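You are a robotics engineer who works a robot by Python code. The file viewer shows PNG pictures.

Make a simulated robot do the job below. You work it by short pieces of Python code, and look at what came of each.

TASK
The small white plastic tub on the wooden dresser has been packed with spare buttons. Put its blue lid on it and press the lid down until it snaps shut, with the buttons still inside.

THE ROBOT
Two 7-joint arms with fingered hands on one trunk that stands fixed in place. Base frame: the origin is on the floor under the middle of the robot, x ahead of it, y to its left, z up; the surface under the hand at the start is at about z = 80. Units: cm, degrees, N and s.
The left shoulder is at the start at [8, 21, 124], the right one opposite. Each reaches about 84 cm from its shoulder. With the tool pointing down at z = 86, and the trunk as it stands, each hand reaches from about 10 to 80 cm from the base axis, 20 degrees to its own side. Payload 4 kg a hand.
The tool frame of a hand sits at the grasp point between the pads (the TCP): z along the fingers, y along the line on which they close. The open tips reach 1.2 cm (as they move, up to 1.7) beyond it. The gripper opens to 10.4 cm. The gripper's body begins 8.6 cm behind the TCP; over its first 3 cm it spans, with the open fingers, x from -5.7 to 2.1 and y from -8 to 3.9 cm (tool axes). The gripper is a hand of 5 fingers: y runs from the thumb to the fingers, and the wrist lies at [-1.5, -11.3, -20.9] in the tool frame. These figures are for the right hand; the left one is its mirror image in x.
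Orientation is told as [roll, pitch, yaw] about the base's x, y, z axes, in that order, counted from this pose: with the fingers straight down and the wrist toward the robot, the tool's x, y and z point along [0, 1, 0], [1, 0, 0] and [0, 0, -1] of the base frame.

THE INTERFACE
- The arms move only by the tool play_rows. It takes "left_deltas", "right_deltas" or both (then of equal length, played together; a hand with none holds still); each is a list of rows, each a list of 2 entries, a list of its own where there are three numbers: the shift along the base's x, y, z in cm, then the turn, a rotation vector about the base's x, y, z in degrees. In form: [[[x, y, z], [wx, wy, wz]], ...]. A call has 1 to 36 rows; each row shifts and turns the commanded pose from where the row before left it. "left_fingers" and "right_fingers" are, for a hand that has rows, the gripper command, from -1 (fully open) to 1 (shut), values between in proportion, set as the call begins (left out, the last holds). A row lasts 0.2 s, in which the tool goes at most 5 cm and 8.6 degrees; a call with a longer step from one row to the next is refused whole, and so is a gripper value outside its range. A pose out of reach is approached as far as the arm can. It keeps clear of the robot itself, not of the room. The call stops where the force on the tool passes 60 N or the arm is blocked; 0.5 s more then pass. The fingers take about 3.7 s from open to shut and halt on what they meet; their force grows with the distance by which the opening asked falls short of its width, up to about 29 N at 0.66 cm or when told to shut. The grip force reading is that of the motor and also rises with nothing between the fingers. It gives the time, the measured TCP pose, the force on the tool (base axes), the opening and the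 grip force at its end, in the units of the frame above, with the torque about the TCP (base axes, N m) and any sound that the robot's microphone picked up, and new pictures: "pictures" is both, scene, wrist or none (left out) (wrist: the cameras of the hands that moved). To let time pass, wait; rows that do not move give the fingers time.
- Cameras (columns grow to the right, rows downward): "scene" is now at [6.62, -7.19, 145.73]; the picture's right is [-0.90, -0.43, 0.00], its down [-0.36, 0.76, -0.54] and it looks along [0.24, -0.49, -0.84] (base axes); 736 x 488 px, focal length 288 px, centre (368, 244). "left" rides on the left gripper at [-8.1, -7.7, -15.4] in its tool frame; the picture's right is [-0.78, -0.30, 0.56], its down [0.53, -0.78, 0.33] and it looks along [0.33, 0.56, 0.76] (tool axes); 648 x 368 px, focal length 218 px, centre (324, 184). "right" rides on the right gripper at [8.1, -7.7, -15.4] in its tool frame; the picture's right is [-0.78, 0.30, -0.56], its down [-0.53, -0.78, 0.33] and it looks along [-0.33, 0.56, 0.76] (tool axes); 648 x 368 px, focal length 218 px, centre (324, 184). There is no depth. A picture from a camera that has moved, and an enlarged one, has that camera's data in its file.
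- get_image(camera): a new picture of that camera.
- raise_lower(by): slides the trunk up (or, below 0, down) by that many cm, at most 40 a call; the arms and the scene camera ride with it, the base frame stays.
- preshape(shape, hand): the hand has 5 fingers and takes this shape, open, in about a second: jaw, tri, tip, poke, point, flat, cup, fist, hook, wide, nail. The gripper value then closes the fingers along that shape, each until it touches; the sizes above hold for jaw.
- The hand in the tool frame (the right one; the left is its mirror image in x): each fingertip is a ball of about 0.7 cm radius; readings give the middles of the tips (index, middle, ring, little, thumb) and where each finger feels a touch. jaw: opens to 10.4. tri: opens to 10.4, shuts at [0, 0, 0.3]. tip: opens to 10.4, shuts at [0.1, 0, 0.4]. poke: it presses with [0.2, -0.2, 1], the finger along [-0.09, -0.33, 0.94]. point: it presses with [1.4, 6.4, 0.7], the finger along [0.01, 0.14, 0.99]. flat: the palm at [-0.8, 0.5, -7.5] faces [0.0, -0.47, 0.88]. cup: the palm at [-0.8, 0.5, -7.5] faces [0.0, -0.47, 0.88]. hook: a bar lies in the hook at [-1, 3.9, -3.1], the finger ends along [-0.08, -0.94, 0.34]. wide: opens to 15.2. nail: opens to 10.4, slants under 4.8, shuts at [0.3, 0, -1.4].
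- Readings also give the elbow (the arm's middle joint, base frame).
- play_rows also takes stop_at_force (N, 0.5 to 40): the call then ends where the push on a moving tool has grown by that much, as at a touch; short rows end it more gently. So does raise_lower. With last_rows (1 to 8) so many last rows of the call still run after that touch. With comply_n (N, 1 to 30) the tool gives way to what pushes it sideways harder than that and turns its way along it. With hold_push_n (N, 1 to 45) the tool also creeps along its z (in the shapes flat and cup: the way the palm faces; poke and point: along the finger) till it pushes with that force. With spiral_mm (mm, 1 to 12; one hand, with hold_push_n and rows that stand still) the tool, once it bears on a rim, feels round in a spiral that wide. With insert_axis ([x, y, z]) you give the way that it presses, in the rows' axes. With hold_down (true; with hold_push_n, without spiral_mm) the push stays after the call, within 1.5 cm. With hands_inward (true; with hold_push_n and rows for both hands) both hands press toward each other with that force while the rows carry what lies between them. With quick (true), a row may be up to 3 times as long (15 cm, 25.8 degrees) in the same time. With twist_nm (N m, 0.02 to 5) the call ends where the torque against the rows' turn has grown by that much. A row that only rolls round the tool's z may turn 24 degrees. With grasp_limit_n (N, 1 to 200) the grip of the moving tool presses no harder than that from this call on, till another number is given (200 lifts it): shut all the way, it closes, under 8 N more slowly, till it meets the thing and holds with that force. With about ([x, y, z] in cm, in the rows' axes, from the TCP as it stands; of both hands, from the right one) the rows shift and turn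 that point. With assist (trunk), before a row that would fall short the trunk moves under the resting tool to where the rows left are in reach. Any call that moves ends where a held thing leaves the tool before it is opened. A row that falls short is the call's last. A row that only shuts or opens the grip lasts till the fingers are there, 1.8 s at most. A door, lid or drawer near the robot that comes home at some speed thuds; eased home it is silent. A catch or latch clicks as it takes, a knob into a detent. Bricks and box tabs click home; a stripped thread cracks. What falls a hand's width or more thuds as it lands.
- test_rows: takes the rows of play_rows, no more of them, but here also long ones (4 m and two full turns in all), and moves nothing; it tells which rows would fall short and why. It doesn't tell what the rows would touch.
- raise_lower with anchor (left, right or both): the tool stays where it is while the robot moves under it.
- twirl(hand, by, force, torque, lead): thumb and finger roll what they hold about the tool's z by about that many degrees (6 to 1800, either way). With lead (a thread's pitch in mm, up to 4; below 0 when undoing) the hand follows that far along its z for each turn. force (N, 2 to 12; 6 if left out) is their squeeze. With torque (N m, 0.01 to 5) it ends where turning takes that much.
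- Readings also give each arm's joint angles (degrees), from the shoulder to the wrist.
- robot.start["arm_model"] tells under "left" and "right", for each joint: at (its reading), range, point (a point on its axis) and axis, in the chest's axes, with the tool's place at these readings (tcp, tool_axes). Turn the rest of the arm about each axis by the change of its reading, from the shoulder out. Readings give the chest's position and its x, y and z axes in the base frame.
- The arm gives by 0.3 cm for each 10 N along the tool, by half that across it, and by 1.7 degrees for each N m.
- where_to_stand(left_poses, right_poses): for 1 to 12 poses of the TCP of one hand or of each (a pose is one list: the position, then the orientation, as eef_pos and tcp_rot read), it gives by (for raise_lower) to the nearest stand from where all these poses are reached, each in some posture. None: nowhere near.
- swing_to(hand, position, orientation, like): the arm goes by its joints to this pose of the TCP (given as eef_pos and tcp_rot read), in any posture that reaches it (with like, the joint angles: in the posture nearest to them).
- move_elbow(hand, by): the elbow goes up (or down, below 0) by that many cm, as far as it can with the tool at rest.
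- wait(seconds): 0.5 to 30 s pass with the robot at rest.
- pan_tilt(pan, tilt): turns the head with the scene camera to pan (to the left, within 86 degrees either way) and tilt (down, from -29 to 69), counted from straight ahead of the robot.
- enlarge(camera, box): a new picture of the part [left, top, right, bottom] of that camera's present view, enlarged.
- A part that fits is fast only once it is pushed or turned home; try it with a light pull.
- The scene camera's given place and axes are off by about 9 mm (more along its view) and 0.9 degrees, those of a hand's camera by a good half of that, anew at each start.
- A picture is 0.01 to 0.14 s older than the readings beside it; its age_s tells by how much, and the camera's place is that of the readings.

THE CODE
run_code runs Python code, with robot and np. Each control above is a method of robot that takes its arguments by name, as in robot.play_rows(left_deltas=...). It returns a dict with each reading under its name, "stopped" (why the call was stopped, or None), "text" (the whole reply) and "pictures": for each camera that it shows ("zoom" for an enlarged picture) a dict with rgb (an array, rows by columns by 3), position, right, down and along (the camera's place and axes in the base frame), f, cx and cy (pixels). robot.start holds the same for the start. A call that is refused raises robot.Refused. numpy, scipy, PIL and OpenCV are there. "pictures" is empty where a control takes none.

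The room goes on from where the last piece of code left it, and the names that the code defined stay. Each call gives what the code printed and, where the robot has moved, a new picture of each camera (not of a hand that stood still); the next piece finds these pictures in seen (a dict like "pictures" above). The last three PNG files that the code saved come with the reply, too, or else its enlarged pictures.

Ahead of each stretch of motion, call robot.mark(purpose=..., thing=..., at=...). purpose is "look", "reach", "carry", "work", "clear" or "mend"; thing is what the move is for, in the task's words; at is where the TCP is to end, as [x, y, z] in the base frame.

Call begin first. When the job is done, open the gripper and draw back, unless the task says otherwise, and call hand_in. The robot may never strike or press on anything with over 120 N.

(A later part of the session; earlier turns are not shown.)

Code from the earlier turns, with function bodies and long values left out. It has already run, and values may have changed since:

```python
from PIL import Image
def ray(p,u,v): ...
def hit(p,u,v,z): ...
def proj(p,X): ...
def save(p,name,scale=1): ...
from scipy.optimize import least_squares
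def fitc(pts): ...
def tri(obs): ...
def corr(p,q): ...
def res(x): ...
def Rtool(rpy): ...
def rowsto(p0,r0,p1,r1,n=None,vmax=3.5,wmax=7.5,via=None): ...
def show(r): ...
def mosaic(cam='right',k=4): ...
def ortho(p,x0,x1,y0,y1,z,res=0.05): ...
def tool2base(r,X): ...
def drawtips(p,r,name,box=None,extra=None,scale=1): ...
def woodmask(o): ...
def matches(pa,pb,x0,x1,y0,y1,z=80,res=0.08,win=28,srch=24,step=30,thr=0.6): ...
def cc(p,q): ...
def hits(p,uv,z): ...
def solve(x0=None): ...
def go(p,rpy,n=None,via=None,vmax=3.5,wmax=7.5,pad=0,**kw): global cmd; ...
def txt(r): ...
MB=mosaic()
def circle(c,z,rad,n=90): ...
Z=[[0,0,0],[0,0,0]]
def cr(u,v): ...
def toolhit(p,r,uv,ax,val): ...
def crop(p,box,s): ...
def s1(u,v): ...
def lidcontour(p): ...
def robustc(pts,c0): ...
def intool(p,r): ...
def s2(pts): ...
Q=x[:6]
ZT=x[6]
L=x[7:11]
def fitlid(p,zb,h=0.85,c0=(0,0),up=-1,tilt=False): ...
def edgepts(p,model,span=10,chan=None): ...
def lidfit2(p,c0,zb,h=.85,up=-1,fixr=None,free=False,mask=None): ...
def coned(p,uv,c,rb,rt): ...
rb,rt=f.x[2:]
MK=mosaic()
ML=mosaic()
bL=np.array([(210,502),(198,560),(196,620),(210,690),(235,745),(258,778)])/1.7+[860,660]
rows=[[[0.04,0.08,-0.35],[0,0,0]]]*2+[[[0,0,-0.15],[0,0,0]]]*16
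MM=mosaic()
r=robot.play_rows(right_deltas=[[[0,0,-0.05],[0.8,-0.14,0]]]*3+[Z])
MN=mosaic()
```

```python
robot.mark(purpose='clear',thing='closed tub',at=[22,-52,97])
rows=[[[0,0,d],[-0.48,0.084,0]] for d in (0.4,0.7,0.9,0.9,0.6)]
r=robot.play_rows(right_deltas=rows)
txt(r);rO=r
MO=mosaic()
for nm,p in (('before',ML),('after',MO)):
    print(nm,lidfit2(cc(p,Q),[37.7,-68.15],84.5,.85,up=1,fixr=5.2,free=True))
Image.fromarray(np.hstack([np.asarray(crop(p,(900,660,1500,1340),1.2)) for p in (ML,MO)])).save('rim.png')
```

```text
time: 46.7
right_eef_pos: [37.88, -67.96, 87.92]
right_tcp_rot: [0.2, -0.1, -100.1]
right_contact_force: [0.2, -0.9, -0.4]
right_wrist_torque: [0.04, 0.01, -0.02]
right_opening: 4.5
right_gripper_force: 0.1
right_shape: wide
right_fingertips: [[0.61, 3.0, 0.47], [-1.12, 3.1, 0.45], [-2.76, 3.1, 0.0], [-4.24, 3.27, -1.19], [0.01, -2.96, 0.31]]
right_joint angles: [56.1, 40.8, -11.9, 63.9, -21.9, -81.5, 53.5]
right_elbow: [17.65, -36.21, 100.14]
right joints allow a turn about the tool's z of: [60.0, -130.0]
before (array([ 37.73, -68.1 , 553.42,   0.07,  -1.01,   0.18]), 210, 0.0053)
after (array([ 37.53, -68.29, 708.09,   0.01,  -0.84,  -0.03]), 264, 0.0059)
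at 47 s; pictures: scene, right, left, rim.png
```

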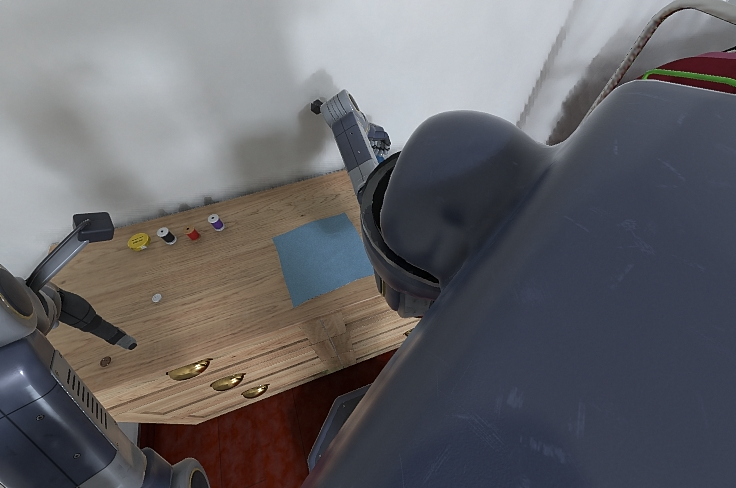

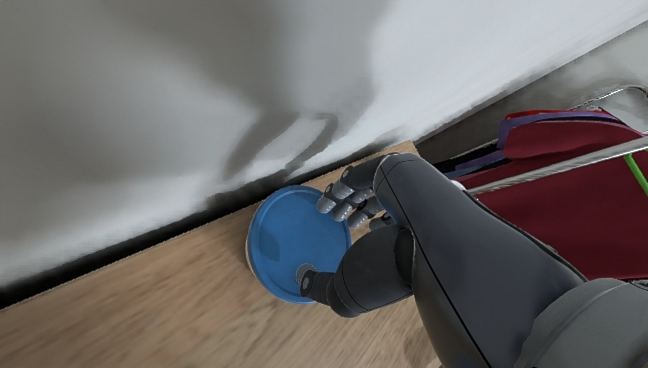

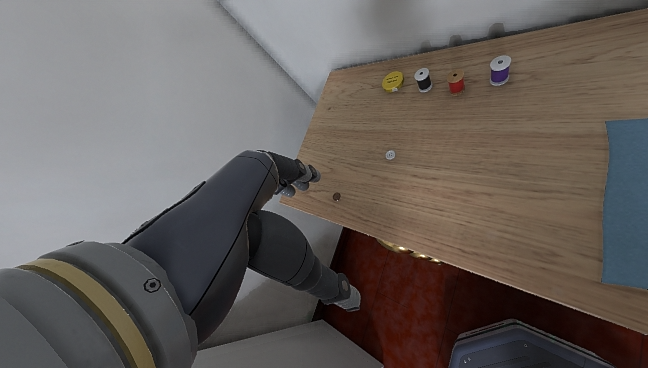

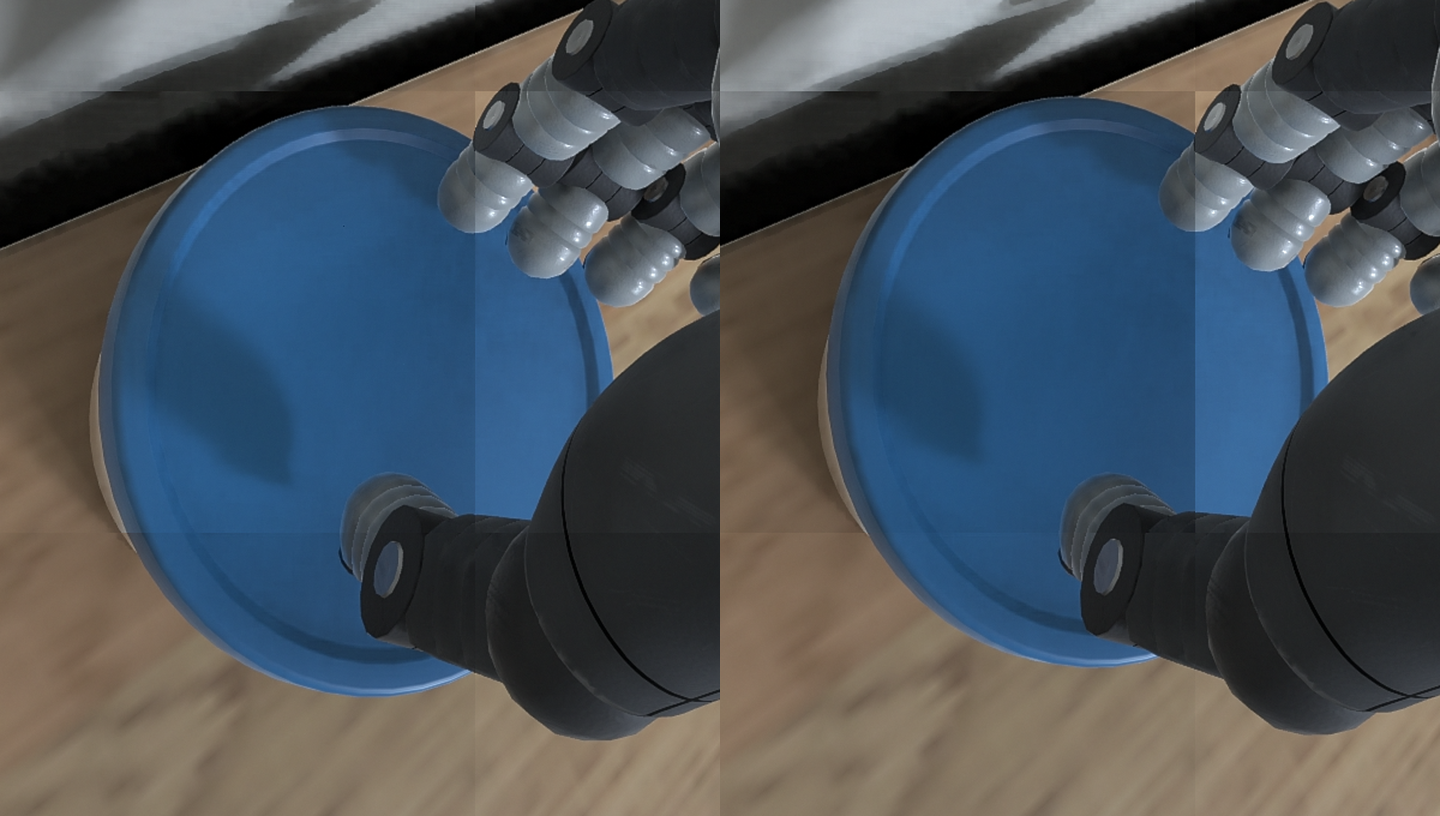

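```python
robot.mark(purpose='clear',thing='closed tub',at=[20,-52,96])
cmd=[np.array(rO['right_eef_pos']),np.array(rO['right_tcp_rot'])]
via=[[35,-65,95]]
t=robot.test_rows(right_deltas=rowsto(cmd[0],cmd[1],[20,-52,96],[0,0,-75],via=via,n=14))['text'];print(t)
if t.startswith('every row'):
    r=go([20,-52,96],[0,0,-75],via=via,n=14,right_fingers=-1);txt(r)
    e1=robot.enlarge(camera='scene',box=[340,140,412,188])['pictures']['zoom']
    pr=robot.get_image(camera='right')['pictures']['right'];u,v=proj(cc(pr,Q),[37.6,-68.2,83])
    e2=robot.enlarge(camera='right',box=[int(u-81),max(0,int(v-46)),int(u+81),max(0,int(v-46))+92])['pictures']['zoom']
    print(lidfit2(cc(e2,Q),[37.6,-68.25],84.5,.85,up=1,fixr=5.2,free=True))
```

```text
every row is in reach
right fingertips at the last pose, as now bent (base frame): [[21.4, -54.8, 95.5], [19.8, -55.4, 95.6], [18.2, -55.8, 96.0], [16.7, -56.4, 97.2], [19.2, -49.2, 95.7]]
time: 50.0
right_eef_pos: [19.97, -52.04, 95.99]
right_tcp_rot: [-0.2, 0.1, -75.0]
right_contact_force: [0.0, 0.7, -0.3]
right_wrist_torque: [0.0, 0.0, -0.03]
right_opening: 15.13
right_gripper_force: 0.0
right_shape: wide
right_fingertips: [[0.61, 8.15, -1.41], [-1.12, 8.3, -1.3], [-2.67, 8.25, -1.71], [-4.46, 7.72, -3.63], [0.1, -8.4, -1.47]]
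right_joint angles: [76.2, 8.4, -6.8, 127.9, -2.6, -99.4, 4.4]
right_elbow: [8.34, -22.98, 93.87]
right joints allow a turn about the tool's z of: [50.0, -70.0]
(array([   37.67,   -68.36, -1794.57,     0.24,    -0.52,    -0.04]), 303, 0.0098)
at 50 s; pictures: scene, right, 297_zoom.png, 299_zoom.png
```

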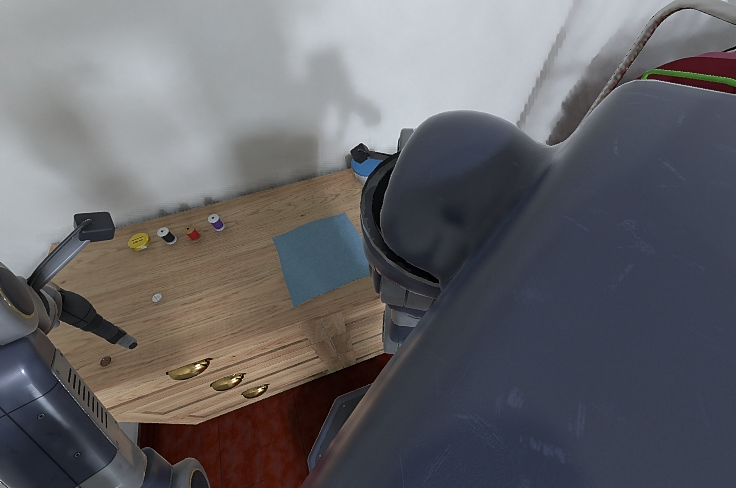

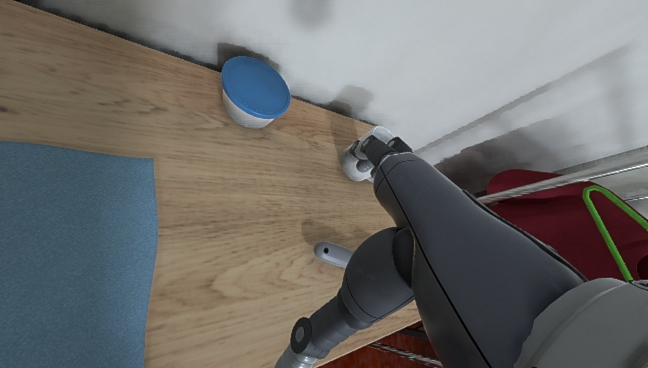

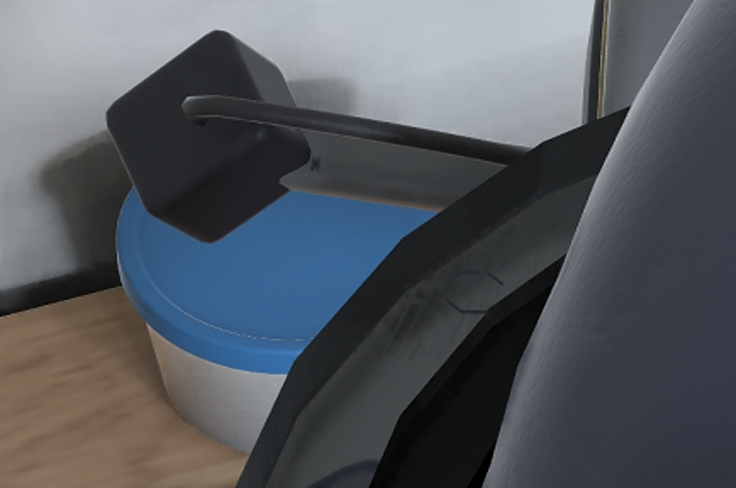

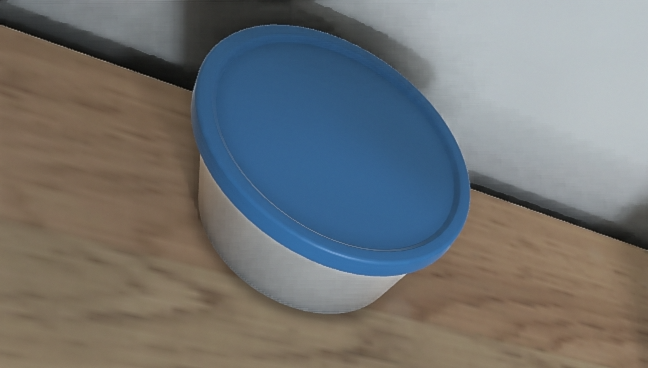

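Request:
hand_in()

```text
Handed in.
```

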